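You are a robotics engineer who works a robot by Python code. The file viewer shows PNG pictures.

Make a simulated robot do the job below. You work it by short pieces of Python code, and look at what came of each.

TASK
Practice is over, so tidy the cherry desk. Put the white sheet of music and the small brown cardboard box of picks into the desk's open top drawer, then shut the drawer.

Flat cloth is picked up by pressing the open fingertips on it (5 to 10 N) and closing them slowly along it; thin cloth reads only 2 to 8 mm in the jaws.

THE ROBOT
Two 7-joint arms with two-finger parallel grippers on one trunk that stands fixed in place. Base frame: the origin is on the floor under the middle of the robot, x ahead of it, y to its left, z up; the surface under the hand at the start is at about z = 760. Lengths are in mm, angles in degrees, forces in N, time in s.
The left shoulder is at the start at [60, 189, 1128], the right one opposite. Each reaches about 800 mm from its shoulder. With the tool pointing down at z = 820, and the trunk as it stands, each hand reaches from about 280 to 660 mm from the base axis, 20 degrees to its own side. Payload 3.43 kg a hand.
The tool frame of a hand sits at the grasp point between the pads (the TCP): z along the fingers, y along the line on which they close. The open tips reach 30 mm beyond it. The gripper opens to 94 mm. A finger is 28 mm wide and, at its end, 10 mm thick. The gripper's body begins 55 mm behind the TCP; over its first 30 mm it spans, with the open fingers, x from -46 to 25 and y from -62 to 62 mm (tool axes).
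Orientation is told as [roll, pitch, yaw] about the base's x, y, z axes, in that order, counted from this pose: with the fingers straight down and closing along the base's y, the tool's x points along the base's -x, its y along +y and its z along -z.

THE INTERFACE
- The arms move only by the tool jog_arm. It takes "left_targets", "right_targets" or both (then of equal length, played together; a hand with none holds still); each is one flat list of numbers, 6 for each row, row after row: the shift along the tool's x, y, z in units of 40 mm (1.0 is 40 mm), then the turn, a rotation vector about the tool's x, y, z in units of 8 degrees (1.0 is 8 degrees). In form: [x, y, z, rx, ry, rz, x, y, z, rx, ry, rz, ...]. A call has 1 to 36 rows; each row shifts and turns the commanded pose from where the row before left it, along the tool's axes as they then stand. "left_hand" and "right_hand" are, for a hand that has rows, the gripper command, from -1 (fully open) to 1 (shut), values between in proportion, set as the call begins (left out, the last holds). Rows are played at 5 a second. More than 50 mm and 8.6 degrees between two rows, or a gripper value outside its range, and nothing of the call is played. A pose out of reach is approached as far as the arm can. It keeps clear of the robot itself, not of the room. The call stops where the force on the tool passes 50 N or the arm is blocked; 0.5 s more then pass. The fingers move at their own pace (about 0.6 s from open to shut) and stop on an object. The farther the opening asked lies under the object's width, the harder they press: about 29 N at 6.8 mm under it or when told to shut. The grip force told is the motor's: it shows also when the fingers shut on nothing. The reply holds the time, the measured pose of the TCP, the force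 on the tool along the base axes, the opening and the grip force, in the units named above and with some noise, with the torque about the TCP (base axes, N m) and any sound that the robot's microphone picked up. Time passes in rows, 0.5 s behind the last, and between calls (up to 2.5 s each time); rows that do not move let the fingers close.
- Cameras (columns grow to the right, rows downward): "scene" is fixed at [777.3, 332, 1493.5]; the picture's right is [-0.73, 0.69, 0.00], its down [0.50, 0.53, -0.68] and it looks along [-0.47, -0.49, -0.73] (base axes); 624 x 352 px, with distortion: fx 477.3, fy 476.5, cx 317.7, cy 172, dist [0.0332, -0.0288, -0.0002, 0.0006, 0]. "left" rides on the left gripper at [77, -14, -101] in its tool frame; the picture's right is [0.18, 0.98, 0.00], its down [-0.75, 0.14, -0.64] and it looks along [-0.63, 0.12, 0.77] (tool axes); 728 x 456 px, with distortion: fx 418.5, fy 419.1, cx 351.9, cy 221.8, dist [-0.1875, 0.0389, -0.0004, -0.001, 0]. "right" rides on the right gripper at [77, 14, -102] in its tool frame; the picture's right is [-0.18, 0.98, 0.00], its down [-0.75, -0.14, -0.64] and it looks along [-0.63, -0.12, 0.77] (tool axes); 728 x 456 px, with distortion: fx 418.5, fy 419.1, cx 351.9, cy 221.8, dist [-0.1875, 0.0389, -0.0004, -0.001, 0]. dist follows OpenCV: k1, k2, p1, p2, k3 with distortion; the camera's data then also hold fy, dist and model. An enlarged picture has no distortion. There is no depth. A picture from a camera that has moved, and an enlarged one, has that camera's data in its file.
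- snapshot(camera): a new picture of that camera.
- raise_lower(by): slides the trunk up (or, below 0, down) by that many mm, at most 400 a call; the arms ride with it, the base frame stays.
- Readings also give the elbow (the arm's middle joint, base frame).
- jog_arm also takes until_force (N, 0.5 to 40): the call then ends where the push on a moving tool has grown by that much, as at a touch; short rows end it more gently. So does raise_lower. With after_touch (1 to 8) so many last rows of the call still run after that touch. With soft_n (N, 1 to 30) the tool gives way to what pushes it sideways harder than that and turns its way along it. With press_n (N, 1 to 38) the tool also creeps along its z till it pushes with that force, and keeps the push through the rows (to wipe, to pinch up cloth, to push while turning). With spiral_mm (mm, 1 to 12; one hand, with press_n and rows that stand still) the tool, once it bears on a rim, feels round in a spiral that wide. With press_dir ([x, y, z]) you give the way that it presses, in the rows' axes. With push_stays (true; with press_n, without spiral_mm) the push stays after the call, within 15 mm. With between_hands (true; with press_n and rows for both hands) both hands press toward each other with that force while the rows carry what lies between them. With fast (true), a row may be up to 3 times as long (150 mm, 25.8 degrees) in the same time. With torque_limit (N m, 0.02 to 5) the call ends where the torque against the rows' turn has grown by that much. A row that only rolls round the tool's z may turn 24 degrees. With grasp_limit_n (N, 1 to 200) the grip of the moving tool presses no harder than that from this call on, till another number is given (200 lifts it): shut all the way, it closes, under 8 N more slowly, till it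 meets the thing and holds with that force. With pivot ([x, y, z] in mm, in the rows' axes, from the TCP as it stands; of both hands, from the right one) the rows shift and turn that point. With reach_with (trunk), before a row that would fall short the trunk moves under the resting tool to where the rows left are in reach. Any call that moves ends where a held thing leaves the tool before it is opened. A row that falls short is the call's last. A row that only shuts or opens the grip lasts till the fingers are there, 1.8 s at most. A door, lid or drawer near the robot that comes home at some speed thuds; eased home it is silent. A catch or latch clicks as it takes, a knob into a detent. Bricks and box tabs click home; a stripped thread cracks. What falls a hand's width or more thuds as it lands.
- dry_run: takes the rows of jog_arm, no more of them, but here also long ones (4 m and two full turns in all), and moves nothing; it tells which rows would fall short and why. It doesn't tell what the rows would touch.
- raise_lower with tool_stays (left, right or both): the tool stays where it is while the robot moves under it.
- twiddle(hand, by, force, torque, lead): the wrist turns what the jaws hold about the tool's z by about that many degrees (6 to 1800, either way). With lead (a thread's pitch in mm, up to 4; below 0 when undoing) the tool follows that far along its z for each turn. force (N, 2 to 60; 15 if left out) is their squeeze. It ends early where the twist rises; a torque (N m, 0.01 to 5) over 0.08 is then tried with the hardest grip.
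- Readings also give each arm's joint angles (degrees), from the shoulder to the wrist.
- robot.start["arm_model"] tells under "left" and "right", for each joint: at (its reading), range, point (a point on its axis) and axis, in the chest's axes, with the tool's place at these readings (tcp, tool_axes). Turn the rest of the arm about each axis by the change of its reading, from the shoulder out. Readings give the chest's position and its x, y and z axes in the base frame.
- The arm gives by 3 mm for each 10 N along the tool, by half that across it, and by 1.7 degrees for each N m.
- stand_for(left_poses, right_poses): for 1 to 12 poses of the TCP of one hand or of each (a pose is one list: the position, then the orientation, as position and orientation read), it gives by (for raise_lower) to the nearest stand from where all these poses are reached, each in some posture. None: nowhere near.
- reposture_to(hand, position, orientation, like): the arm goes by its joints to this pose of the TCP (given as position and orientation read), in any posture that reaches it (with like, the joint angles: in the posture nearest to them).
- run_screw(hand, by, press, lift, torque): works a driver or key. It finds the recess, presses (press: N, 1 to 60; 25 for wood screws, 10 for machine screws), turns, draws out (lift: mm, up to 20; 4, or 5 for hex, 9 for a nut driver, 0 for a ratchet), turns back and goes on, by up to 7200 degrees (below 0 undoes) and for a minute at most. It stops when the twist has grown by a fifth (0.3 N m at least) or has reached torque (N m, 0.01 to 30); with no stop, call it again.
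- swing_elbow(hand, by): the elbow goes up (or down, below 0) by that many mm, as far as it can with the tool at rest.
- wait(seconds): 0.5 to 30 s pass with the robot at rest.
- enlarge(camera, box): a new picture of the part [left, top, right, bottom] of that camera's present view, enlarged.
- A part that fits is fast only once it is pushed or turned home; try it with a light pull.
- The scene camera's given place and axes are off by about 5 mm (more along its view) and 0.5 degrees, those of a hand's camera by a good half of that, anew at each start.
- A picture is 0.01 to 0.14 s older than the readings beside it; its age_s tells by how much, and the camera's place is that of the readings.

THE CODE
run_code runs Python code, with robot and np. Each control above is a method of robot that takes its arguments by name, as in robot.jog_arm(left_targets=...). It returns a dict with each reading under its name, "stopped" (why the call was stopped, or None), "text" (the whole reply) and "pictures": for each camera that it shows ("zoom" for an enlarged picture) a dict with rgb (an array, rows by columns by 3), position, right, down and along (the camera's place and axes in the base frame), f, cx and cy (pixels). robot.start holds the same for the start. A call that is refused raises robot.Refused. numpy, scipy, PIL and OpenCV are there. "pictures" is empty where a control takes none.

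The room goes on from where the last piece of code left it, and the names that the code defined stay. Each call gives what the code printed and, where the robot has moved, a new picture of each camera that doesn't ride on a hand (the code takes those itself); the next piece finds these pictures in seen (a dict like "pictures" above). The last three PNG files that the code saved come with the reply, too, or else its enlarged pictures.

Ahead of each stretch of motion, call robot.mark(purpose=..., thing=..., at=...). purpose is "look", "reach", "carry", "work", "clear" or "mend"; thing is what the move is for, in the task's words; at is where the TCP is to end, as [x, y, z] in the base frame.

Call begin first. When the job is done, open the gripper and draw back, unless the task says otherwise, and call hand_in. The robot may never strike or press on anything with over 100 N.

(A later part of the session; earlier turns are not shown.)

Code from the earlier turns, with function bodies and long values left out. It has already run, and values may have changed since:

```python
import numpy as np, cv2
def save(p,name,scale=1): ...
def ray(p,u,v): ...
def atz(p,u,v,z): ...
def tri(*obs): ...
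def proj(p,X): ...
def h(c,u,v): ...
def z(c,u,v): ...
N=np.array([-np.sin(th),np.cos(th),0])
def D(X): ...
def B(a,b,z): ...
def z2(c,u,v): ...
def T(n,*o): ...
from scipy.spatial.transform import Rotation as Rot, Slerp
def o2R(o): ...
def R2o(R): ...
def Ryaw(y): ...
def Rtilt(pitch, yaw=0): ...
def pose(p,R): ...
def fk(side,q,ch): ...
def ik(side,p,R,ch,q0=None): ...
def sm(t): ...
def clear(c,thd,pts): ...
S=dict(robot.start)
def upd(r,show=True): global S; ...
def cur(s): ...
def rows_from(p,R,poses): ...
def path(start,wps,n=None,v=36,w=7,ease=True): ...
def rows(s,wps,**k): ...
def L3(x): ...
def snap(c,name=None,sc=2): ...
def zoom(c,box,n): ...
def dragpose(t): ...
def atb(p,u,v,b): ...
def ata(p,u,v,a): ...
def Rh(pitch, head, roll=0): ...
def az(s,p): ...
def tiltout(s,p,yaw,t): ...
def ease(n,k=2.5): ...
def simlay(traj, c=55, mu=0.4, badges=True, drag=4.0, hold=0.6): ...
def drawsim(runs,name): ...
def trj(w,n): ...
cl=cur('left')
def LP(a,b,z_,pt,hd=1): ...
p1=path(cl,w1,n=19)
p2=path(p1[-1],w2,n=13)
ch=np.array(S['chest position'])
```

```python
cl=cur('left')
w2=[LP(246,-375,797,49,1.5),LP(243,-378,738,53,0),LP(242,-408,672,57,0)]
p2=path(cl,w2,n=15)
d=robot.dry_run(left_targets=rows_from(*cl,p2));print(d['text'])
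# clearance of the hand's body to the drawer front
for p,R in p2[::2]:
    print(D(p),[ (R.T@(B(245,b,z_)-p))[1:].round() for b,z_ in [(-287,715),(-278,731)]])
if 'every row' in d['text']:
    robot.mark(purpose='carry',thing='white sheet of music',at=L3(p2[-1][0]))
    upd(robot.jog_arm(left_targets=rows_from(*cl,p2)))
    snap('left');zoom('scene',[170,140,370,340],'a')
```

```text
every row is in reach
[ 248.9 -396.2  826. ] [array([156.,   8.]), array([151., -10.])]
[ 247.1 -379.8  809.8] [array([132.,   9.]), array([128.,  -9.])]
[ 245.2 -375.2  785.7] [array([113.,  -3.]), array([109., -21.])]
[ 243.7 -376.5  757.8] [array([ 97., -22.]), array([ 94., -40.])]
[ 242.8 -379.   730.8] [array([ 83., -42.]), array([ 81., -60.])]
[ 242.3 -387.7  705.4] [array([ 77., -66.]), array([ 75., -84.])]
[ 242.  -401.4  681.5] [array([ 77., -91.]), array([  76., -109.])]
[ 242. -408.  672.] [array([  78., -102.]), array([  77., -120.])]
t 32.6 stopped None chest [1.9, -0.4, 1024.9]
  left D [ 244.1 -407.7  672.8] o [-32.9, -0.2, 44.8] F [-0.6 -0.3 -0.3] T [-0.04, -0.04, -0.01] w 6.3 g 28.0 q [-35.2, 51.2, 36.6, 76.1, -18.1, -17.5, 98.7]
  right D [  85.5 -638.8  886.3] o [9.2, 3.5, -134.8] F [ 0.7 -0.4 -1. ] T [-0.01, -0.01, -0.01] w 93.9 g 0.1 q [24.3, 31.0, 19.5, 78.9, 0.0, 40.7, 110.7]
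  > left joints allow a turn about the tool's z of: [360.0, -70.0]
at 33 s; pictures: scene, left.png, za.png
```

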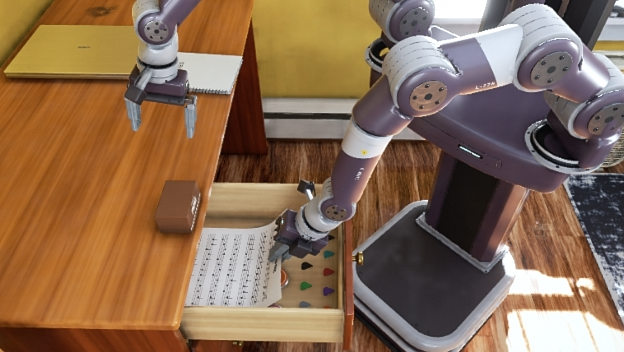

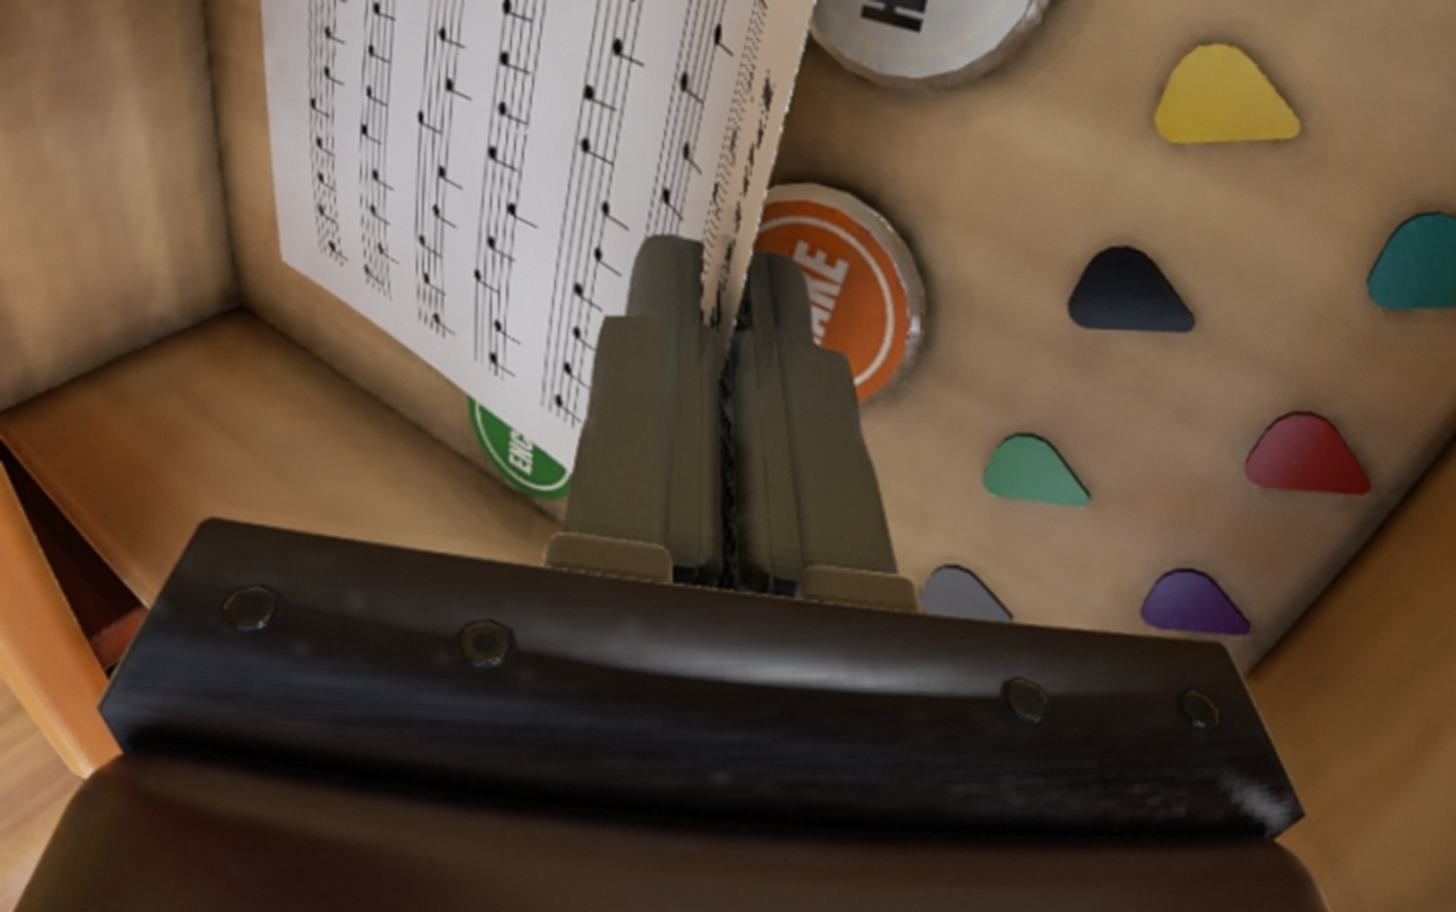

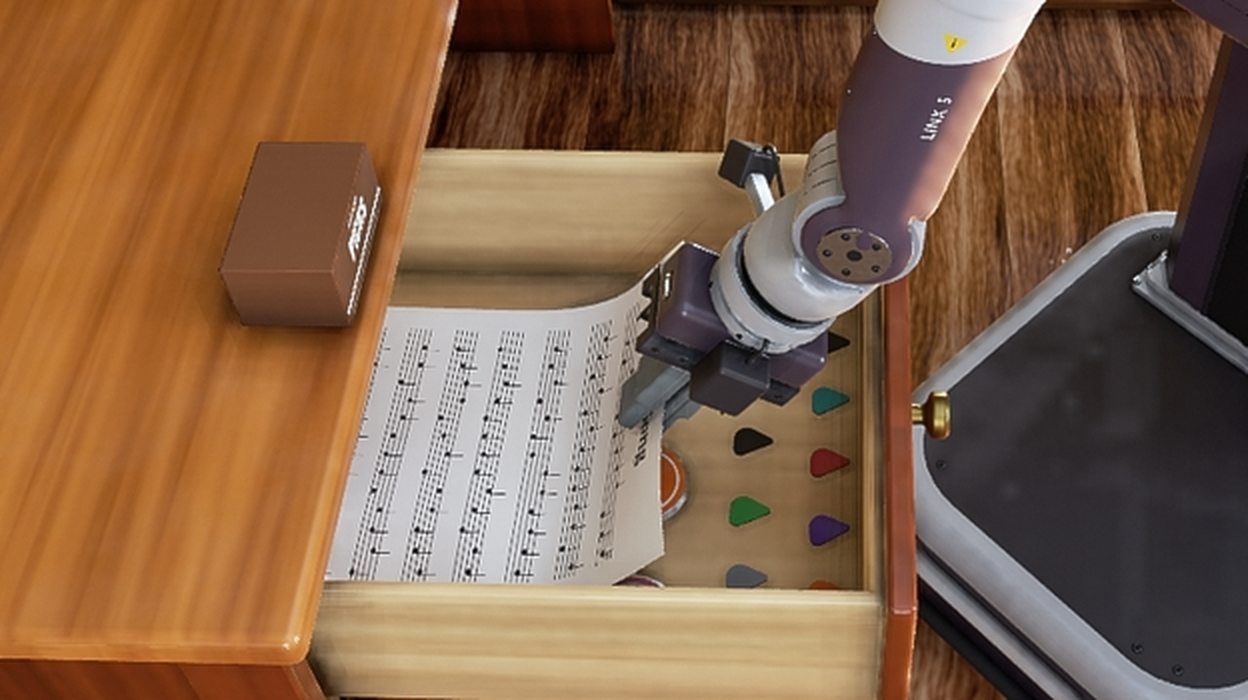

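```python
print('sheet far corner',D(atz(*h('left',281,261),600)),'edge',D(atz(*h('left',263,0),600)),'back corner',D(atz(*h('left',243,309),598)))
print('lower knob',D(ata(*z2('e',477,645),245)),D(ata(*z2('e',414,636),245)),'top knob',D(ata(*z2('e',1205,124),245)),D(ata(*z2('e',1142,124),245)))
cl=cur('left');p,R=cl
wo=[(p+R@[0,0,-55],R),LP(250,-335,800,58,3),LP(255,-215,795,60,8)]
po=path(cl,wo)
pk=path(po[-1],[LP(247,-195,715,60,10),LP(245,-205,678,60,10)])
pp=path(pk[-1],[LP(245,-350,677,55,6),LP(245,-515,676,50,5)],v=45)
al=po+pk+pp;print(len(po),len(pk),len(pp))
print(robot.dry_run(left_targets=rows_from(*cl,al))['text'])
q=S['left_joint angles']
for p_,R_ in al[::2]:
    q,e=ik('left',p_,R_,ch,q);pts=fk('left',q,ch)[2]
    print(D(p_),R2o(R_).round(),q.round(),'wrist',pts[5].round(),'elbow',pts[3].round())
```

```text
sheet far corner [ 337.6 -635.2  600. ] edge [ 236.  -631.7  600. ] back corner [ 379.7 -676.1  598. ]
lower knob [ 245.  -533.3  211.4] [ 245.  -560.8  219.2] top knob [ 245.  -236.8  653.2] [ 245.  -258.   652.3]
11 6 9
every row is in reach
[ 244.1 -404.1  678. ] [-33.  -0.  45.] [-35.  50.  37.  77. -18. -17.  99.] wrist [379. -35. 850.] elbow [ 291.   27. 1100.]
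[ 244.  -377.9  719. ] [-33.  -0.  45.] [-34.  40.  39.  87. -18. -19.  98.] wrist [361. -17. 891.] elbow [ 277.   40. 1144.]
[ 247.9 -350.5  786.2] [-32.  -0.  47.] [-34.  26.  38.  99. -19. -16. 100.] wrist [343.   2. 959.] elbow [ 249.   64. 1208.]
[ 251.7 -309.8  799.9] [-32.   0.  49.] [-32.  18.  41. 107. -15. -18.  97.] wrist [316.  28. 975.] elbow [ 232.   81. 1229.]
[ 254.2 -246.4  797.5] [-30.   0.  52.] [-30.  11.  46. 117. -11. -25.  92.] wrist [272.  69. 974.] elbow [ 218.  100. 1240.]
[ 255. -215.  795.] [-30.   0.  53.] [-28.   8.  48. 122. -10. -28.  91.] wrist [251.  90. 973.] elbow [ 213.  109. 1242.]
[ 251.8 -202.6  768.2] [-30.   0.  54.] [-28.  11.  53. 120.  -7. -35.  89.] wrist [239.  95. 946.] elbow [ 227.  101. 1218.]
[ 246.3 -196.   704.7] [-30.   0.  55.] [-29.  24.  60. 110.  -4. -44.  88.] wrist [229.  94. 882.] elbow [ 256.   79. 1153.]
[ 245. -205.  678.] [-30.   0.  55.] [-31.  30.  61. 104.  -3. -45.  88.] wrist [234.  87. 856.] elbow [ 264.   69. 1126.]
[ 245.  -243.2  677.7] [-31.   0.  54.] [-32.  32.  58.  99.  -4. -40.  89.] wrist [259.  64. 853.] elbow [ 266.   60. 1125.]
[ 245.  -336.2  677.1] [-35.  -0.  51.] [-35.  41.  49.  86.  -5. -30.  91.] wrist [320.   8. 846.] elbow [ 275.   40. 1113.]
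[ 245.  -431.5  676.5] [-38.   0.  50.] [-37.  53.  38.  70.  -5. -19.  93.] wrist [382. -53. 839.] elbow [ 287.   19. 1084.]
[ 245.  -505.5  676.1] [-40.   0.  50.] [-38.  66.  27.  56.  -8.  -9.  97.] wrist [ 430. -101.  834.] elbow [ 297.    4. 1048.]
at 33 s; pictures: scene
```

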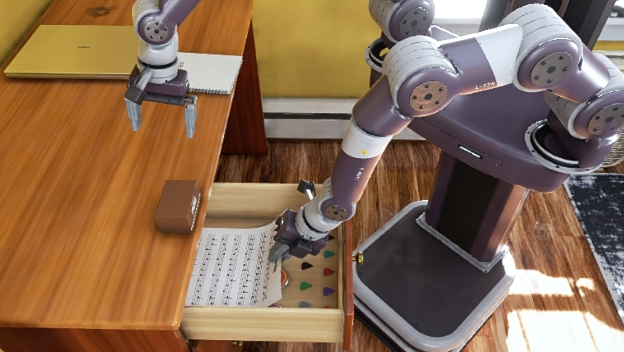

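```python
cl=cur('left');p,R=cl
wo=[(p+R@[0,0,-45],R),LP(248,-352,790,58,2),LP(252,-290,812,59,5),LP(253,-215,800,60,8)]
po=[cl]*3+path(cl,wo,v=30)
for p_,R_ in po[2:]:
    print(D(p_),'lower tip',D(p_+R_@[0,57,30]),'body',D(p_+R_@[0,62,-55]),D(p_+R_@[0,62,-85]))
lr=rows_from(*cl,po)
d=robot.dry_run(left_targets=lr);print(d['text'])
```

```text
[ 244.1 -407.7  672.8] lower tip [ 244.3 -376.2  616.7] body [ 244.2 -325.8  685.3] [ 244.1 -309.5  710.5]
[ 244.1 -404.3  677.5] lower tip [ 244.3 -372.7  621.3] body [ 244.2 -322.3  690. ] [ 244.1 -306.   715.1]
[ 244.  -394.4  691.7] lower tip [ 244.3 -362.8  635.5] body [ 244.1 -312.4  704.2] [ 244.1 -296.1  729.4]
[ 244.  -381.1  715.3] lower tip [ 244.3 -349.5  659.1] body [ 244.1 -299.1  727.8] [ 244.1 -282.8  753. ]
[ 245.  -371.3  745. ] lower tip [ 244.9 -339.5  689. ] body [ 244.4 -289.4  757.8] [ 244.2 -273.2  783.1]
[ 246.6 -362.1  773.9] lower tip [ 246.  -330.   718.1] body [ 244.9 -280.4  787.3] [ 244.5 -264.3  812.6]
[ 248.3 -348.6  792.8] lower tip [ 247.1 -316.1  737.2] body [ 245.2 -266.9  806.7] [ 244.6 -251.1  832.1]
[ 250.4 -323.   805.5] lower tip [ 248.3 -290.2  750.1] body [ 245.4 -241.6  820. ] [ 244.5 -225.9  845.6]
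[ 251.9 -292.8  811.9] lower tip [ 249.1 -259.6  756.8] body [ 245.  -211.6  827.1] [ 243.7 -196.2  852.8]
[ 252.5 -264.9  811.2] lower tip [ 248.9 -231.4  756.4] body [ 243.9 -184.   826.9] [ 242.3 -168.8  852.8]
[ 252.9 -238.   807.3] lower tip [ 248.6 -204.2  752.7] body [ 242.8 -157.4  823.6] [ 240.9 -142.4  849.5]
[ 253.  -220.8  802.3] lower tip [ 248.3 -186.8  747.7] body [ 242.  -140.3  818.8] [ 239.9 -125.4  844.8]
[ 253. -215.  800.] lower tip [ 248.2 -181.   745.5] body [ 241.7 -134.6  816.6] [ 239.6 -119.7  842.6]
every row is in reach
at 33 s; pictures: scene
```

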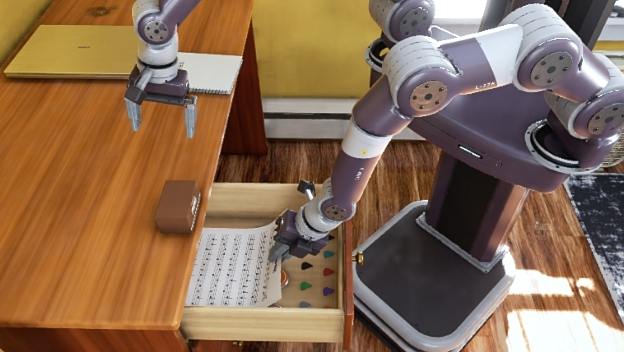

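```python
wo=[(p+R@[0,0,-45],R),LP(248,-354,795,58,2),LP(252,-292,820,59,5),LP(253,-218,808,60,8)]
po=[cl]*4+path(cl,wo,v=30)
robot.mark(purpose='clear',thing='white sheet of music',at=L3(po[-1][0]))
upd(robot.jog_arm(left_targets=rows_from(*cl,po),left_hand=-1,grasp_limit_n=200))
snap('left');zoom('scene',[150,160,370,340],'a')
```

```text
t 36.8 stopped None chest [1.4, 0.1, 1024.9]
  left D [ 252.3 -220.7  805.7] o [-30.0, 0.2, 52.9] F [ 1.1 -0.4  0.5] T [0.04, 0.0, 0.03] w 94.1 g 0.1 q [-28.3, 4.7, 48.1, 122.6, -10.6, -25.6, 92.0]
  right D [  85.7 -638.8  886.3] o [9.2, 3.5, -134.8] F [ 0.6 -0.1  0.5] T [0.02, 0.01, -0.01] w 93.9 g 0.1 q [24.3, 31.2, 19.4, 78.7, 0.0, 40.7, 110.7]
  > left joints allow a turn about the tool's z of: [270.0, -80.0]
at 37 s; pictures: scene, left.png, za.png
```

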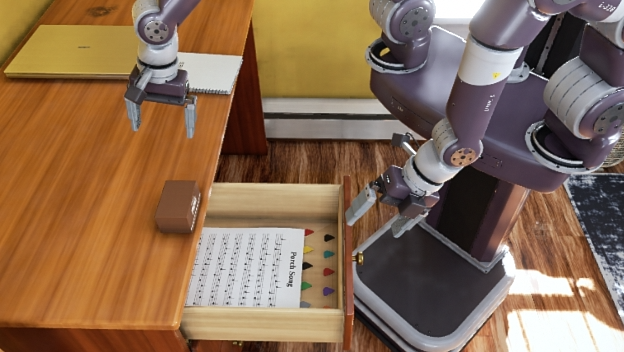

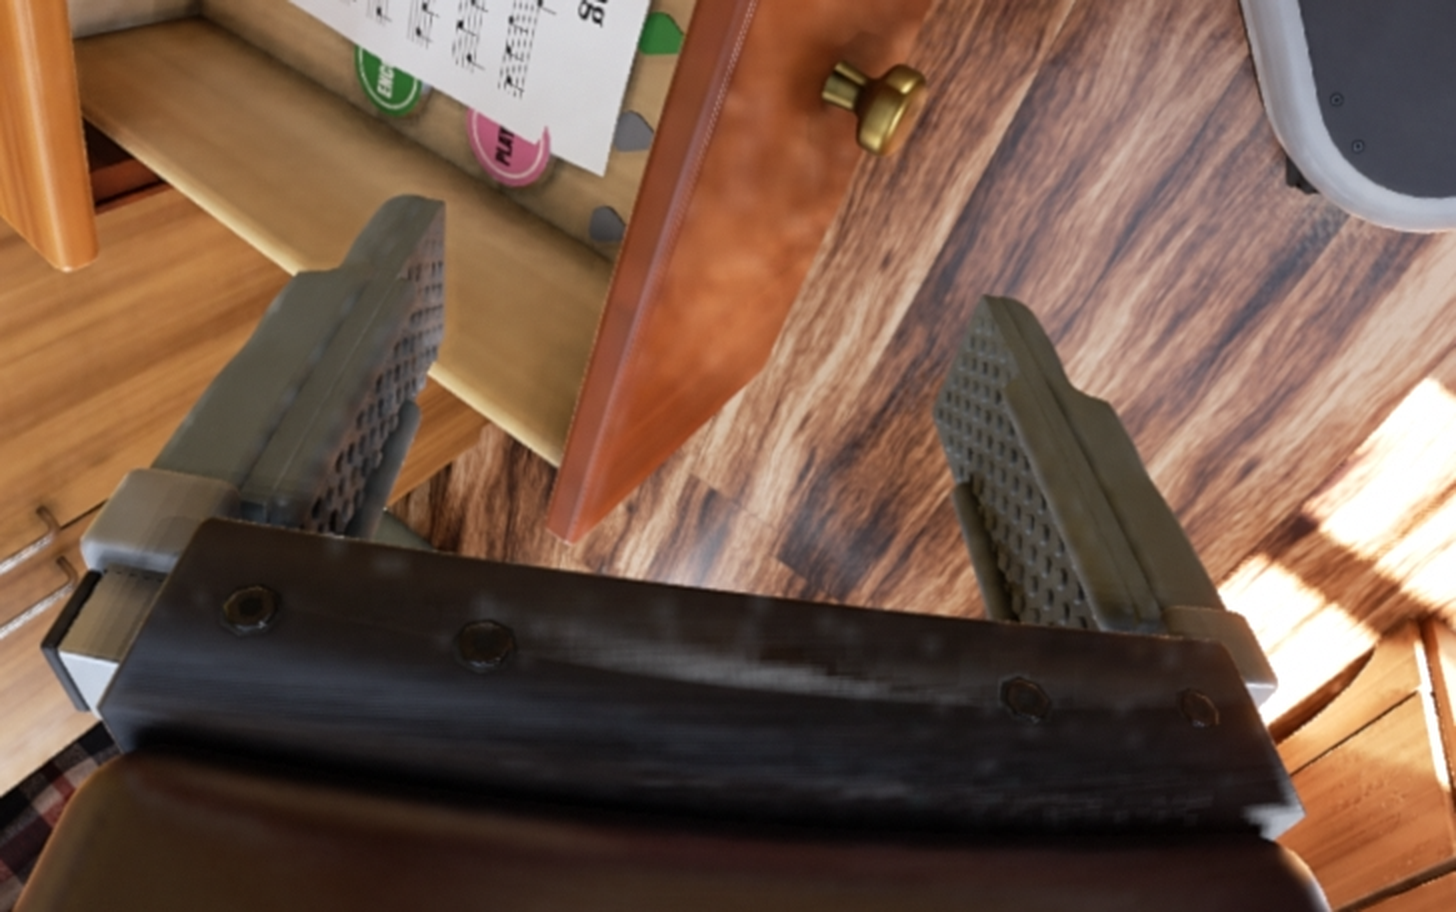

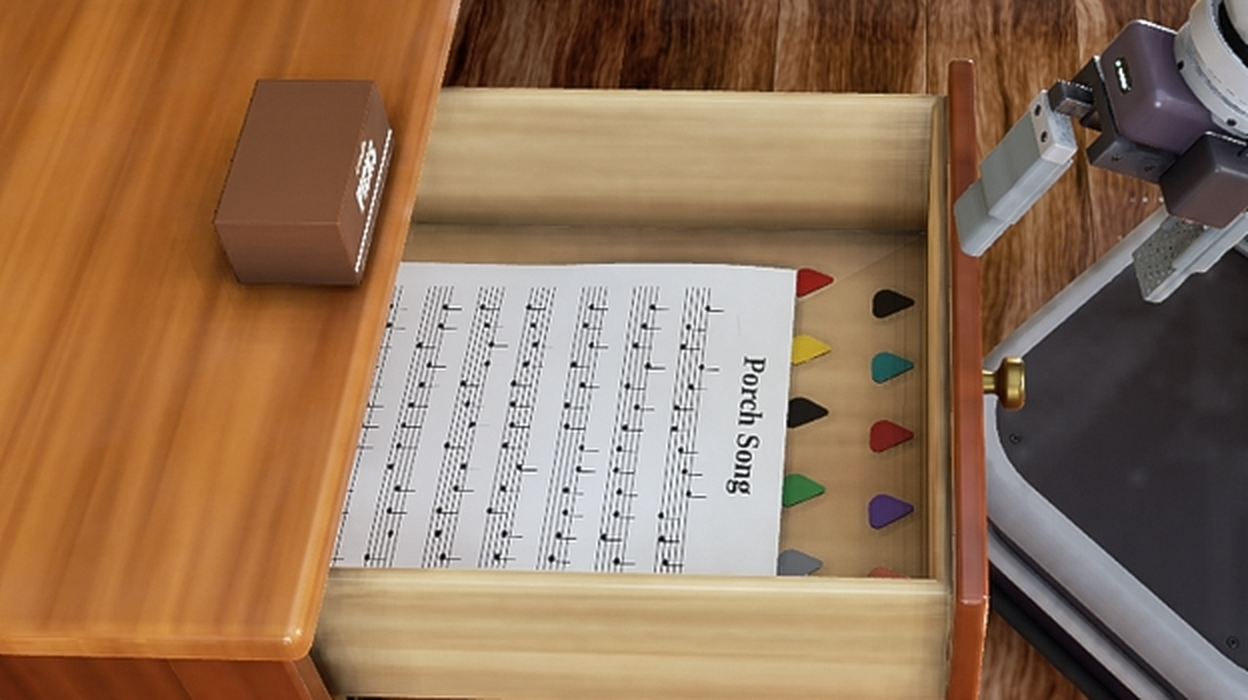

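```python
def Rbox(t,yaw=-135.1): return Rot.from_rotvec(-N*np.radians(t)).as_matrix()@Ryaw(yaw)
print(D(Rbox(8)[:,2]*100),D(Rbox(8)[:,0]*100))
cr=cur('right')
pg=path(cr,[(B(165,-606,878),Rbox(10)),(B(210,-599,850),Rbox(9)),(B(221,-599,809),Rbox(8))],v=30)
pc=path(pg[-1],[(B(219,-592,835),Rbox(8)),(B(205,-520,842),Rbox(8)),(B(195,-472,800),Rbox(8)),(B(191,-474,720),Rbox(8)),(B(190,-483,655),Rbox(8))],v=30)
print(len(pg),len(pc),robot.dry_run(right_targets=rows_from(*cr,pg+pc))['text'])
q=S['right_joint angles']
for p_,R_ in (pg+pc):
    q,e=ik('right',p_,R_,ch,q);pts=fk('right',q,ch)[2]
    print(D(p_),q.round(),round(e),'wrist',D(pts[5]).round(),'elbow',D(pts[3]).round())
T('knob face',h('left',905,110),z2('a',1024,383))
T('knob base',h('left',836,85),z2('a',983,382))
```

```text
[ 13.9   0.  -99. ] [99.   0.  13.9]
9 14 every row is in reach
[  91.1 -635.8  886.3] [ 24.  32.  19.  78.   2.  42. 110.] 0 wrist [  76. -606. 1088.] elbow [  -8. -390. 1232.]
[ 107.1 -627.5  885.7] [ 23.  33.  19.  77.   5.  44. 108.] 0 wrist [  85. -608. 1088.] elbow [  -3. -391. 1230.]
[ 131.8 -616.4  883.4] [ 21.  35.  18.  75.  10.  47. 108.] 0 wrist [ 101. -609. 1086.] elbow [   6. -394. 1224.]
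[ 156.9 -607.9  879.5] [ 19.  37.  17.  73.  12.  49. 109.] 0 wrist [ 122. -607. 1081.] elbow [  18. -395. 1217.]
[ 183.1 -602.5  871.6] [ 16.  40.  16.  71.  11.  49. 112.] 0 wrist [ 148. -602. 1074.] elbow [  33. -395. 1208.]
[ 206.8 -599.2  854.5] [ 13.  43.  16.  68.  10.  48. 115.] 0 wrist [ 174. -599. 1057.] elbow [  49. -398. 1193.]
[ 217.2 -599.   833.2] [ 12.  47.  16.  66.  10.  47. 117.] 0 wrist [ 187. -599. 1036.] elbow [  59. -403. 1177.]
[ 220.7 -599.   815.4] [ 11.  49.  16.  64.   9.  46. 117.] 0 wrist [ 192. -599. 1018.] elbow [  64. -407. 1164.]
[ 221. -599.  809.] [ 11.  50.  16.  64.   9.  46. 117.] 0 wrist [ 192. -599. 1012.] elbow [  66. -409. 1160.]
[ 220.7 -598.4  815.7] [ 11.  49.  16.  65.   9.  46. 118.] 0 wrist [ 192. -598. 1019.] elbow [  64. -407. 1165.]
[ 219.5 -594.   832.7] [ 11.  46.  16.  66.   9.  47. 118.] 0 wrist [ 191. -594. 1036.] elbow [  61. -401. 1178.]
[ 216.  -578.   838.4] [ 10.  42.  18.  71.   9.  45. 118.] 0 wrist [ 188. -578. 1041.] elbow [  58. -391. 1192.]
[ 210.3 -547.9  841.2] [  9.  36.  21.  78.  10.  41. 119.] 0 wrist [ 182. -548. 1044.] elbow [  55. -374. 1211.]
[ 204.9 -519.4  842. ] [  7.  31.  24.  84.  11.  37. 119.] 0 wrist [ 176. -519. 1045.] elbow [  51. -358. 1226.]
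[ 200.  -493.4  830.7] [  6.  28.  26.  89.  12.  32. 120.] 0 wrist [ 172. -493. 1034.] elbow [  52. -348. 1231.]
[ 195.9 -473.9  808.1] [  4.  27.  29.  92.  14.  27. 119.] 0 wrist [ 167. -474. 1011.] elbow [  57. -345. 1225.]
[ 193.8 -472.1  785. ] [  4.  30.  31.  91.  15.  23. 117.] 0 wrist [ 165. -472.  988.] elbow [  63. -353. 1211.]
[ 192.3 -472.7  757.6] [  5.  33.  33.  89.  18.  21. 114.] 0 wrist [ 164. -473.  960.] elbow [  70. -362. 1191.]
[ 191.2 -473.6  728.9] [  5.  37.  35.  86.  20.  18. 111.] 0 wrist [ 163. -474.  932.] elbow [  76. -371. 1169.]
[ 190.6 -475.4  701.8] [  5.  41.  36.  83.  23.  16. 108.] 0 wrist [ 162. -475.  905.] elbow [  81. -379. 1147.]
[ 190.1 -479.1  676.4] [  5.  45.  37.  79.  25.  15. 106.] 0 wrist [ 162. -479.  879.] elbow [  85. -387. 1124.]
[ 190.  -482.   660.3] [  6.  48.  38.  76.  26.  15. 105.] 0 wrist [ 162. -482.  863.] elbow [  87. -391. 1109.]
[ 190. -483.  655.] [  6.  49.  38.  75.  26.  14. 105.] 0 wrist [ 162. -483.  858.] elbow [  87. -392. 1104.]
knob face [341.4   2.1 652.5] [ 243.3 -239.5  652.5] [2.8, 2.8]
knob base [358.3 -11.7 656.2] [ 245.5 -261.2  656.2] [2.7, 2.7]
at 37 s; pictures: scene
```

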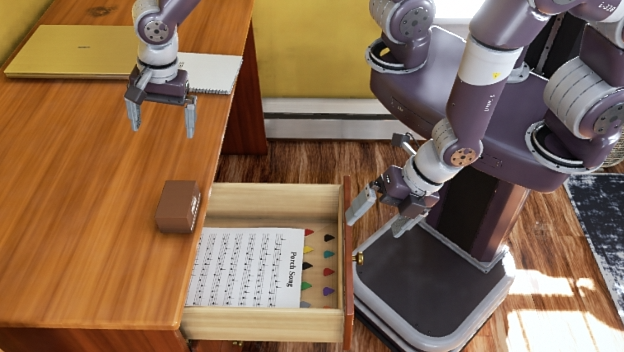

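```python
robot.mark(purpose='reach',thing='small brown cardboard box of picks',at=L3(pg[-1][0]))
upd(robot.jog_arm(right_targets=rows_from(*cr,pg)))
snap('right');zoom('scene',[110,130,260,260],'a')
```

```text
t 39.0 stopped None chest [0.8, -0.8, 1018.1]
  left D [ 252.6 -221.   806. ] o [-30.0, 0.2, 52.9] F [-0.2  1.5  0.6] T [-0.01, -0.01, 0.0] w 94.1 g 0.1 q [-28.4, 3.4, 47.2, 123.4, -11.0, -24.1, 92.6]
  right D [ 220.6 -597.5  810.2] o [0.0, 8.3, -135.1] F [-1.3  0.1  0.5] T [-0.02, 0.01, 0.0] w 93.9 g 0.1 q [11.4, 48.0, 17.0, 64.7, 9.5, 46.0, 117.4]
  > right joints allow a turn about the tool's z of: [50.0, -290.0]
at 39 s; pictures: scene, right.png, za.png
```

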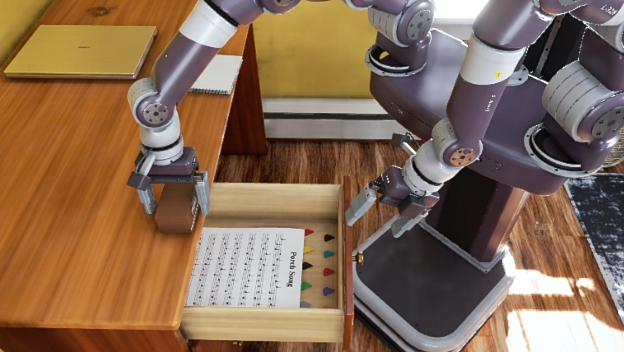

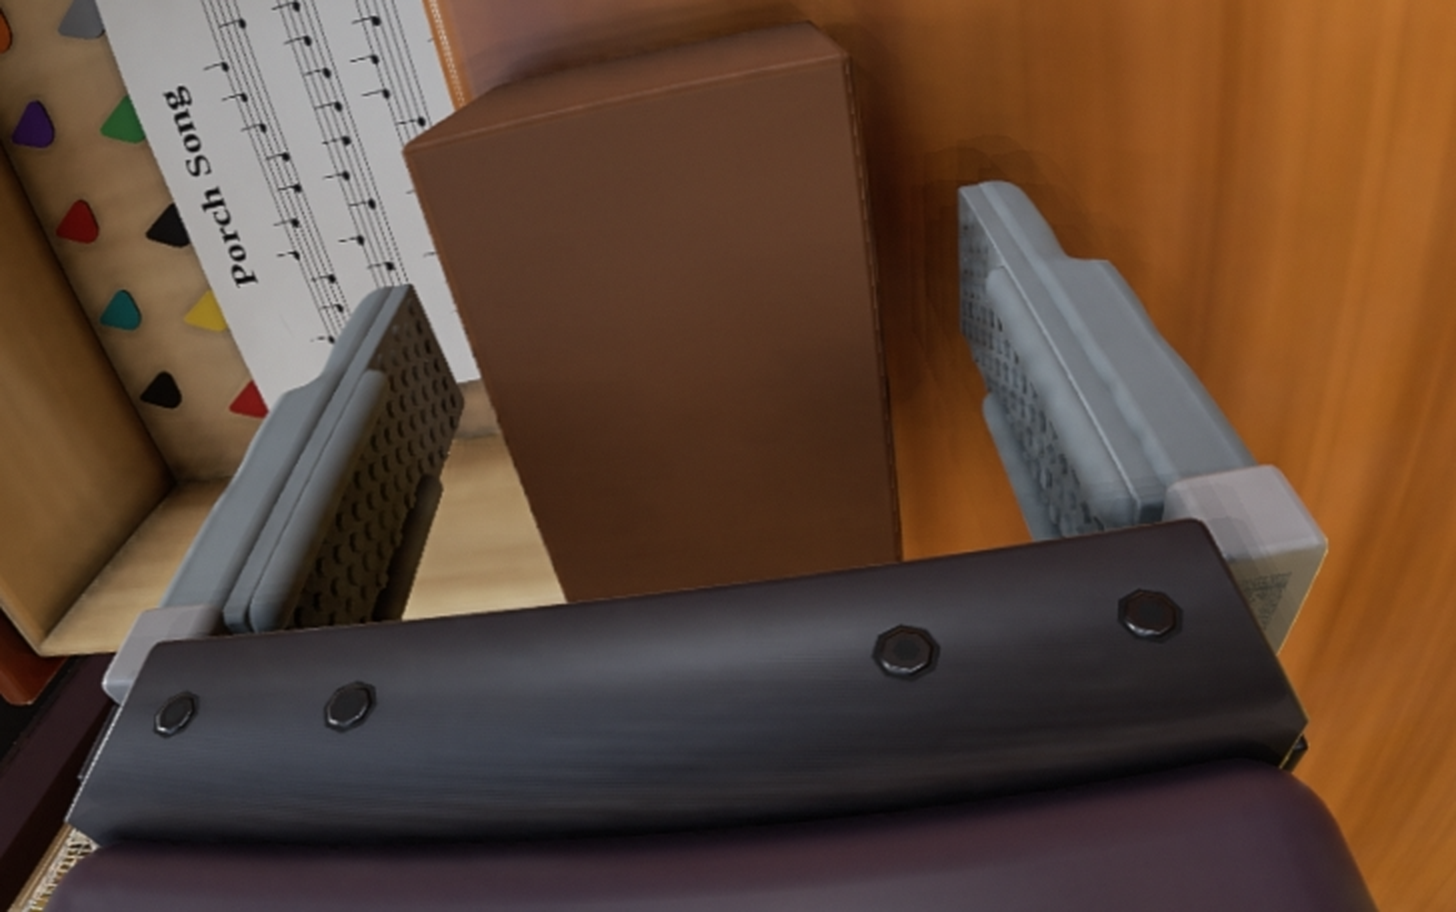

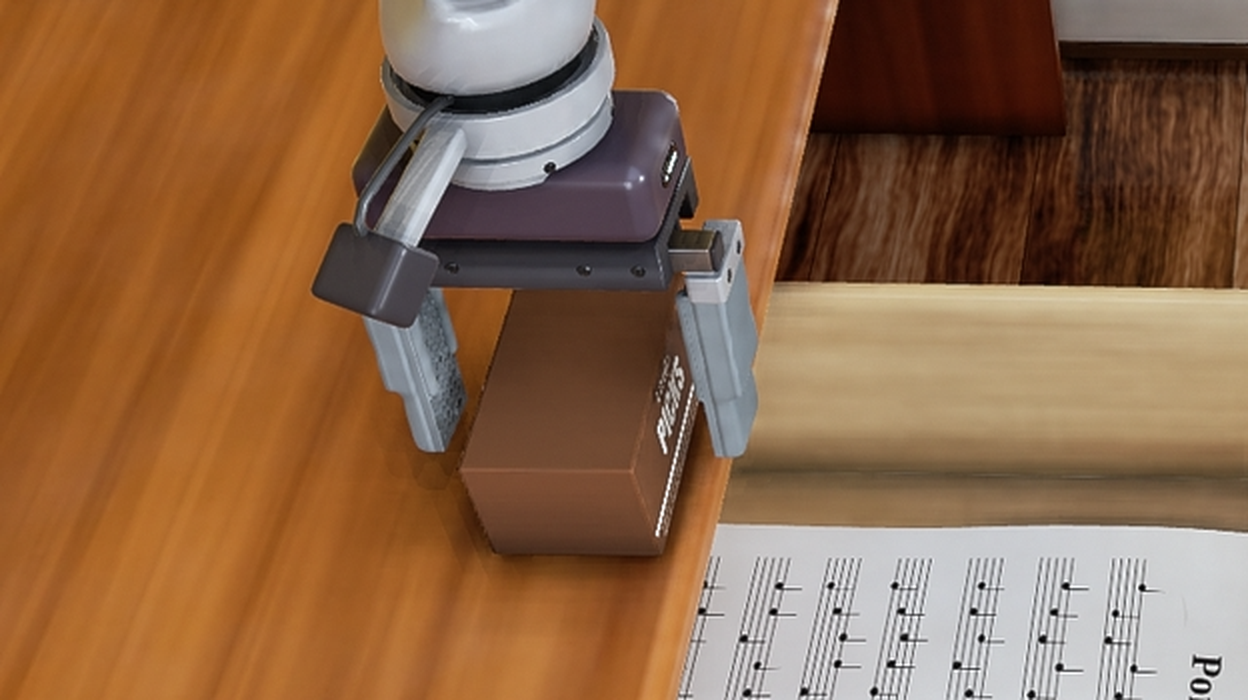

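```python
print([D(atz(*h('right',*q),811)) for q in [(405,150),(848,56),(566,600),(898,560)]])
upd(robot.jog_arm(right_targets=[0.]*6,right_hand=1,grasp_limit_n=14))
```

```text
[array([ 266.7, -566.6,  811. ]), array([ 267.5, -626.1,  811. ]), array([ 186.1, -567.4,  811. ]), array([ 185.7, -626.5,  811. ])]
t 40.5 stopped None chest [0.7, -0.9, 1018.1]
  left D [ 252.5 -221.   806. ] o [-30.0, 0.2, 52.9] F [ 0.5 -0.2  0.2] T [0.02, 0.0, -0.01] w 94.1 g 0.1 q [-28.3, 3.4, 47.2, 123.4, -11.1, -24.1, 92.6]
  right D [ 220.3 -597.6  810.2] o [0.0, 8.3, -135.2] F [0.8 1.2 0.3] T [-0.02, -0.02, 0.02] w 64.3 g 12.7 q [11.4, 48.0, 16.9, 64.7, 9.5, 46.1, 117.4]
  > right joints allow a turn about the tool's z of: [50.0, -290.0]
at 41 s; pictures: scene
```

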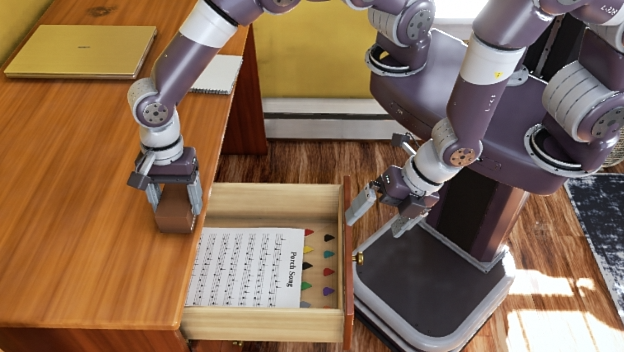

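```python
cr=cur('right');Rb=cr[1]
pc=path(cr,[(B(219,-591,834),Rb),(B(205,-520,840),Rb),(B(195,-474,800),Rb),(B(191,-475,720),Rb),(B(190,-484,658),Rb)],v=30)
rr=rows_from(*cr,pc)
d=robot.dry_run(right_targets=rr);print(d['text'])
if 'every row' in d['text']:
    robot.mark(purpose='carry',thing='small brown cardboard box of picks',at=L3(B(190,-484,645)))
    upd(robot.jog_arm(right_targets=rr))
    snap('right');zoom('scene',[150,130,370,340],'a')
```

```text
every row is in reach
t 43.5 stopped None chest [0.6, -0.7, 1018.1]
  left D [ 252.7 -221.   806. ] o [-30.0, 0.2, 52.9] F [-0.1 -0.4 -0.1] T [-0.01, 0.01, -0.01] w 94.1 g 0.0 q [-28.3, 3.4, 47.2, 123.3, -11.1, -24.1, 92.6]
  right D [ 187.4 -485.5  658. ] o [0.1, 8.2, -135.1] F [ 0.6  0.3 -1.3] T [0.01, -0.02, 0.0] w 64.2 g 13.3 q [6.2, 46.9, 37.7, 76.8, 25.8, 14.7, 104.1]
  > right joints allow a turn about the tool's z of: [80.0, -290.0]
at 44 s; pictures: scene, right.png, za.png
```

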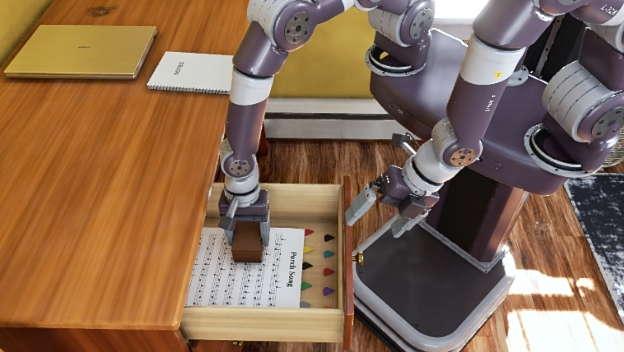

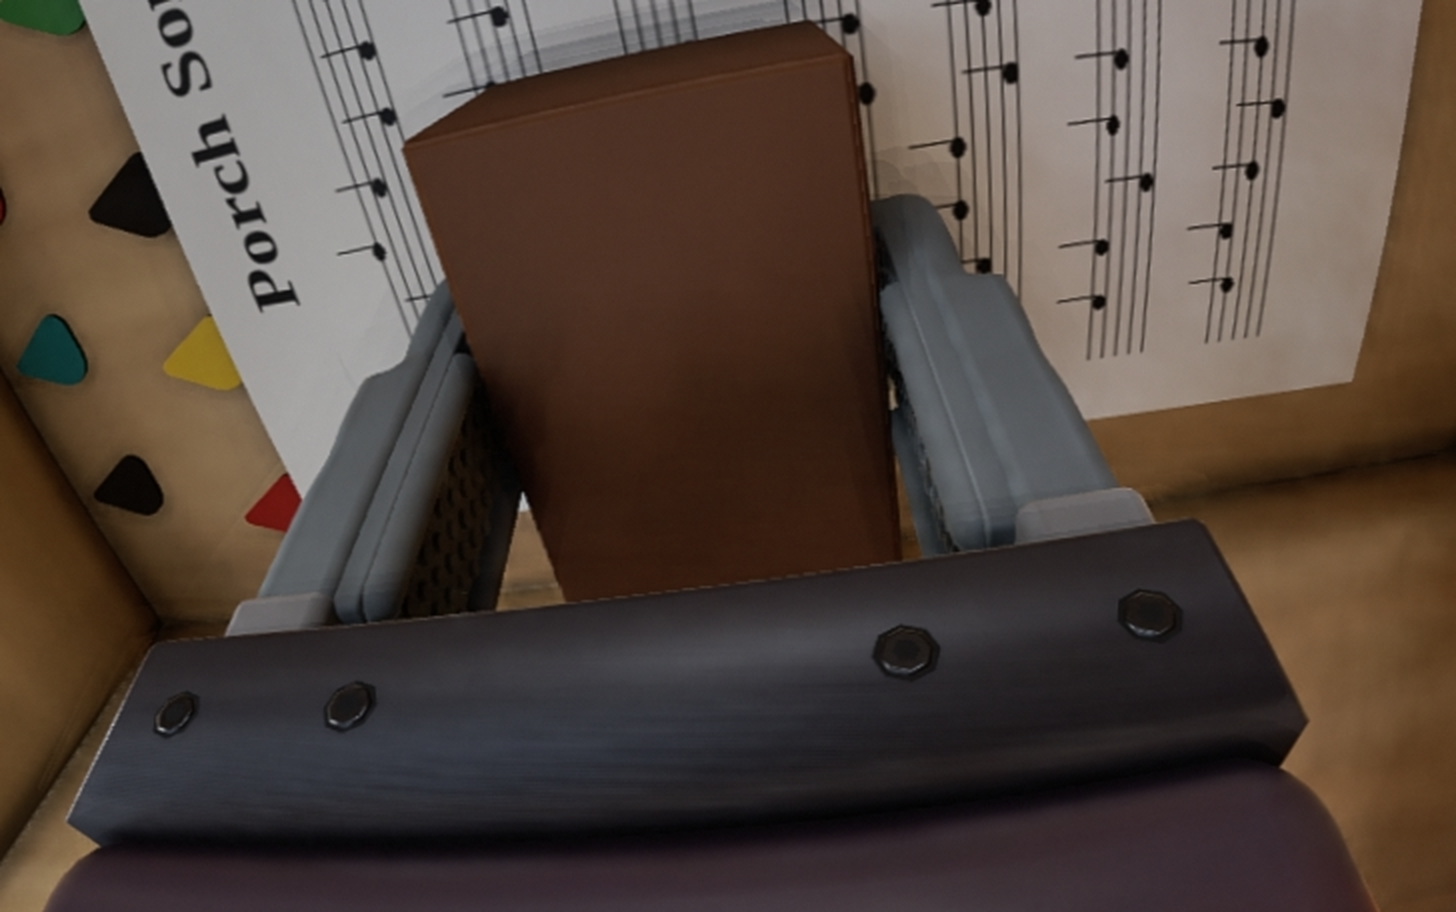

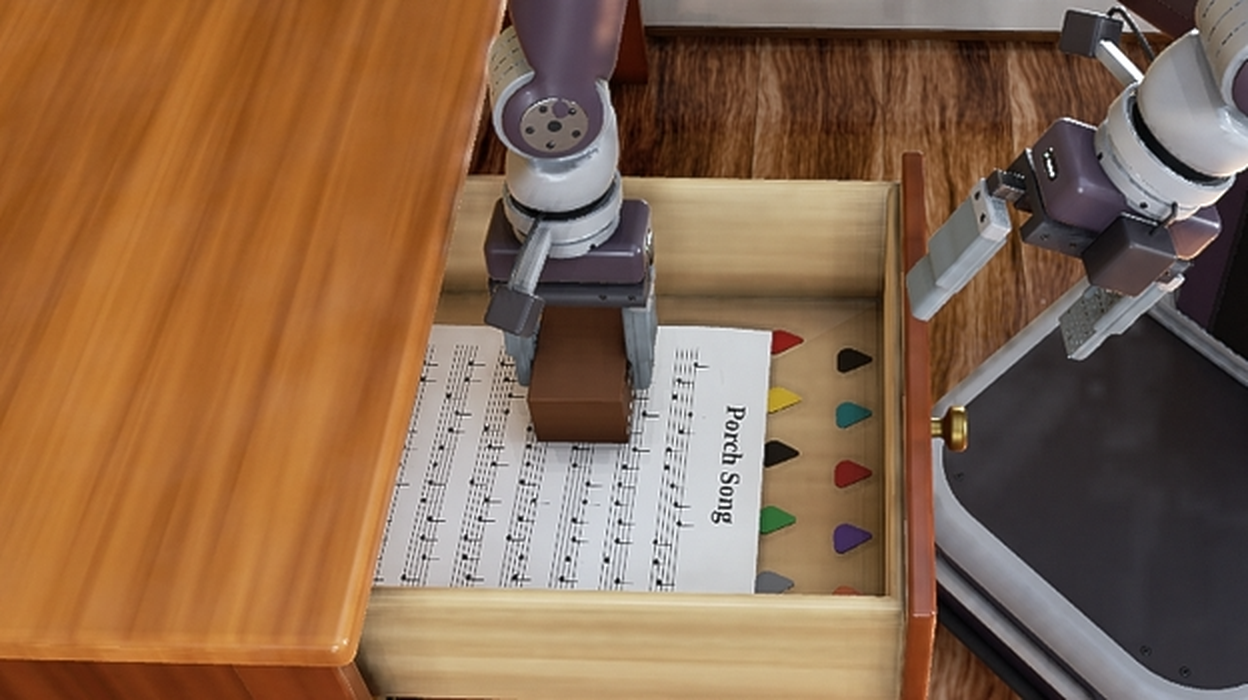

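```python
p,R=cur('right');st=R.T@np.array([0,0,-4.])/40
upd(robot.jog_arm(right_targets=(list(map(float,st))+[0,0,0])*6,until_force=2.5))
snap('right');zoom('scene',[150,130,370,340],'a')
```

```text
t 45.0 stopped stopped in row 5 (right hand): the force on the tool changed by as much as was asked; the commanded pose now lies on the row's line, as far along as the tool got chest [0.7, -0.8, 1018.1]
  left D [ 253.2 -219.6  807.5] o [-30.0, 0.2, 52.9] F [-0.1  0.9  0.2] T [0.03, -0.03, 0.03] w 94.1 g 0.0 q [-28.3, 3.4, 47.2, 123.3, -11.1, -24.1, 92.6]
  right D [ 188.7 -485.8  643.5] o [0.1, 8.2, -135.1] F [-0.6 -1.   0.2] T [0.0, -0.03, -0.01] w 64.2 g 13.1 q [6.1, 49.2, 37.9, 74.8, 26.8, 14.2, 103.3]
  > right joints allow a turn about the tool's z of: [80.0, -290.0]
  > stopped in row 5 (right hand): the force on the tool changed by as much as was asked; the commanded pose now lies on the row's line, as far along as the tool got
at 45 s; pictures: scene, right.png, za.png
```

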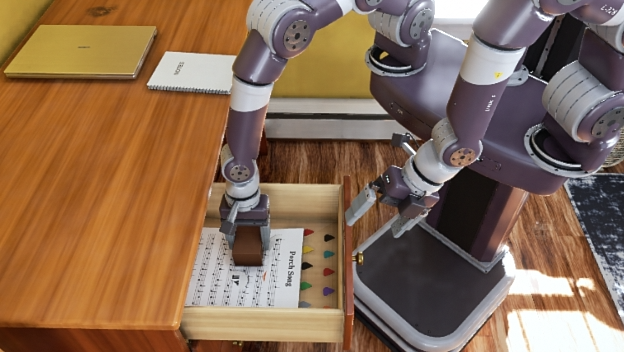

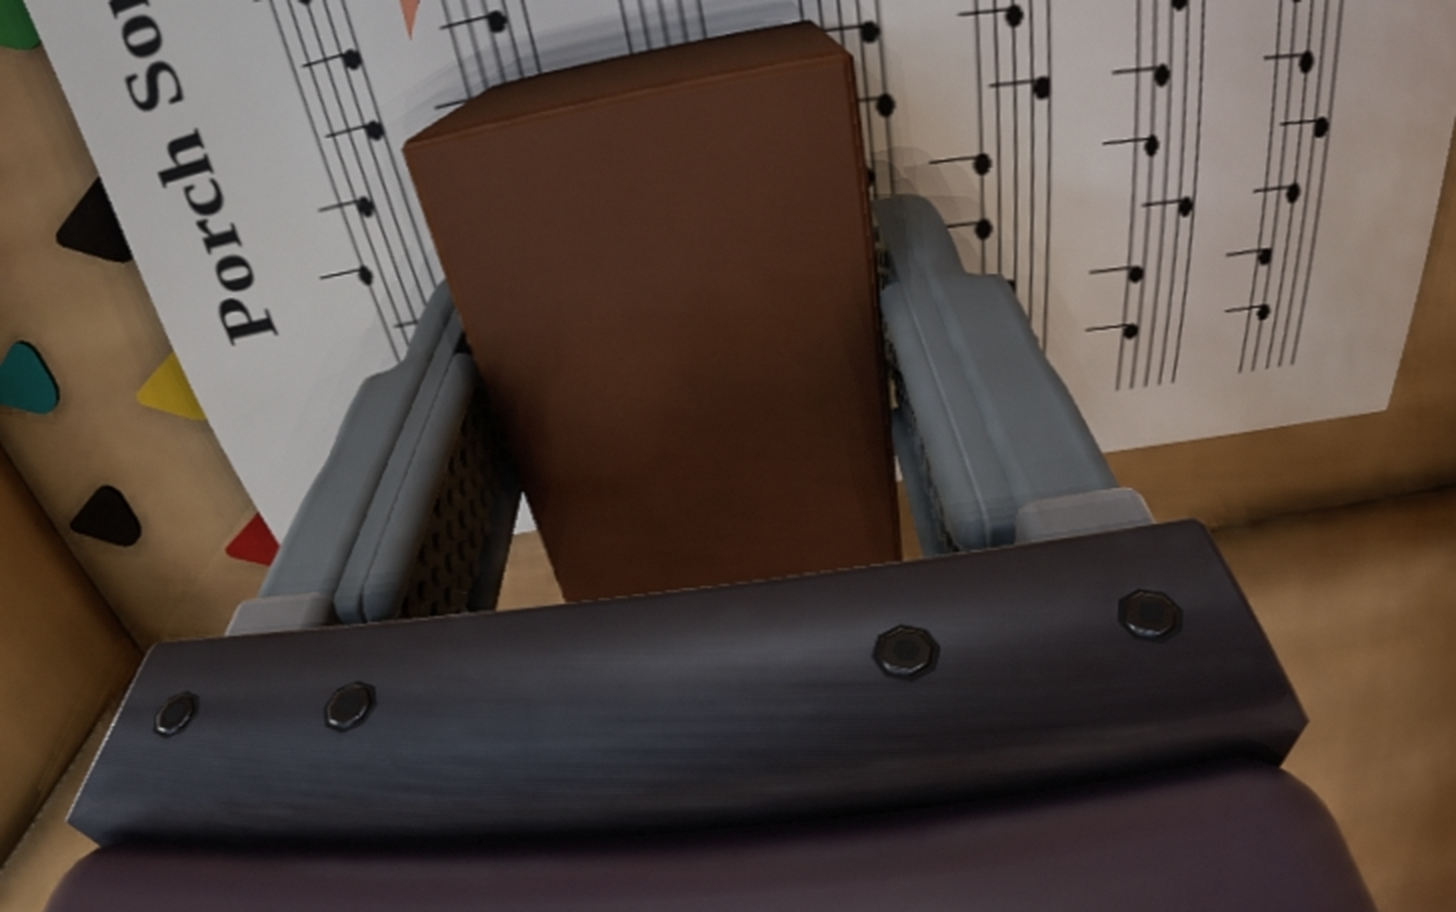

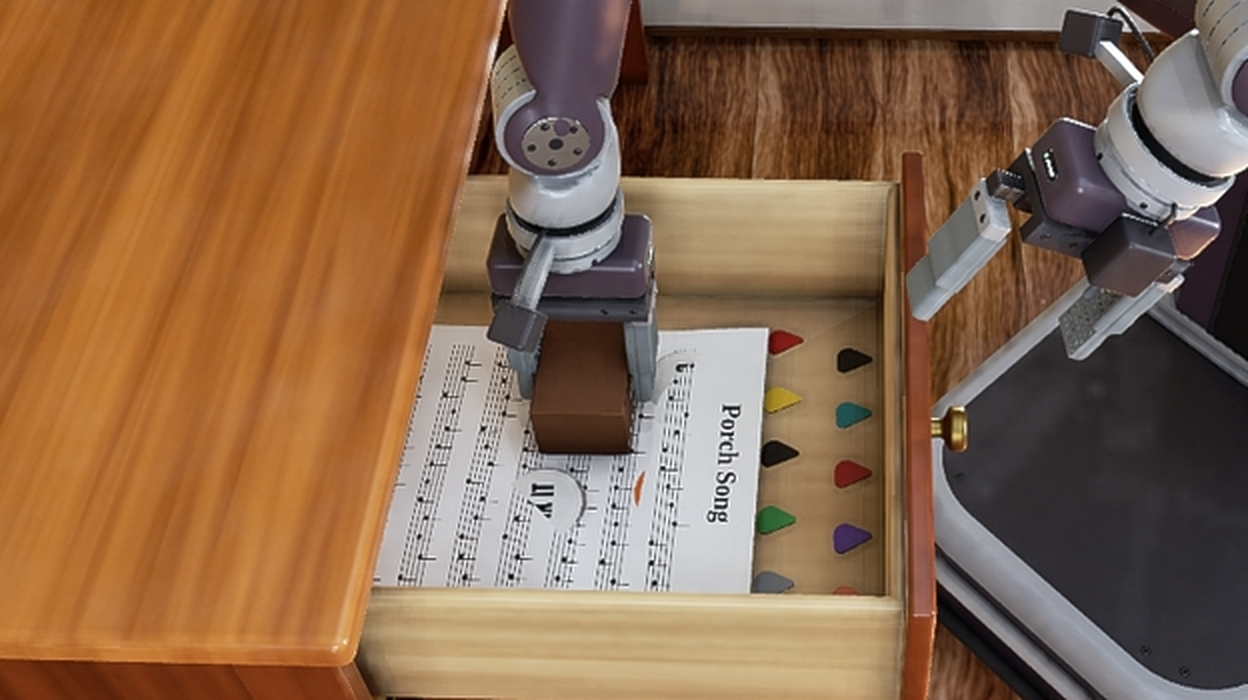

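```python
print('FIX now/then',D(atz(*z2('a',550,501),601)),D(atz(*z2('e',427,264),601)))
cr=cur('right');p,R=cr
pe=B(70,-470,880)
po=[cr]*2+path(cr,[(p+np.array([0,0,38.]),R),(B(186,-472,760),R),(B(150,-468,845),R),(pe,Rbox(3,-125))],v=34)
rr=rows_from(*cr,po)
d=robot.dry_run(right_targets=rr);print(d['text'])
for p_,R_ in po: print(D(p_),'slider',D(p_+R_@[0,57,-55]))
if 'every row' in d['text']:
    robot.mark(purpose='clear',thing='small brown cardboard box of picks',at=L3(pe))
    upd(robot.jog_arm(right_targets=[0.]*6+rr,right_hand=-0.75,grasp_limit_n=200))
    zoom('scene',[170,170,370,330],'a')
```

```text
FIX now/then [ 272.6 -496.8  601. ] [ 275.8 -501.9  601. ]
every row is in reach
[ 188.7 -485.8  643.5] slider [ 180.9 -542.7  698. ]
[ 188.7 -485.8  643.5] slider [ 180.9 -542.7  698. ]
[ 188.7 -485.8  650.5] slider [ 180.9 -542.7  705.1]
[ 188.7 -485.8  671.5] slider [ 180.9 -542.7  726.1]
[ 188.5 -483.3  704.6] slider [ 180.6 -540.2  759.2]
[ 187.2 -475.3  739.2] slider [ 179.3 -532.2  793.8]
[ 184.2 -471.1  773.3] slider [ 176.4 -528.   827.9]
[ 172.6 -469.1  809.4] slider [ 164.8 -526.   863.9]
[ 154.9 -468.   839.5] slider [ 147. -525.  894.]
[ 132.2 -468.1  858.8] slider [ 126.2 -525.1  913.6]
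[ 101.2 -468.8  873. ] slider [ 101.4 -525.6  928.2]
[  78.1 -469.6  878.8] slider [  83.4 -526.   934.2]
[  70. -470.  880.] slider [  77.1 -526.1  935.4]
t 48.6 stopped None chest [1.6, -0.4, 1018.1]
  left D [ 253.  -219.5  807.6] o [-30.0, 0.2, 52.9] F [-0.3 -0.1 -0.4] T [0.01, 0.02, -0.02] w 94.1 g 0.0 q [-28.3, 3.5, 47.2, 123.2, -11.2, -24.0, 92.7]
  right D [  70.8 -470.7  884. ] o [0.4, 2.8, -125.1] F [ 0.4 -0.3 -0.1] T [0.01, 0.02, 0.0] w 82.0 g 0.0 q [17.6, 7.5, 27.5, 108.2, 4.3, 35.5, 104.0]
  > right joints allow a turn about the tool's z of: [60.0, -270.0]
at 49 s; pictures: scene, za.png
```

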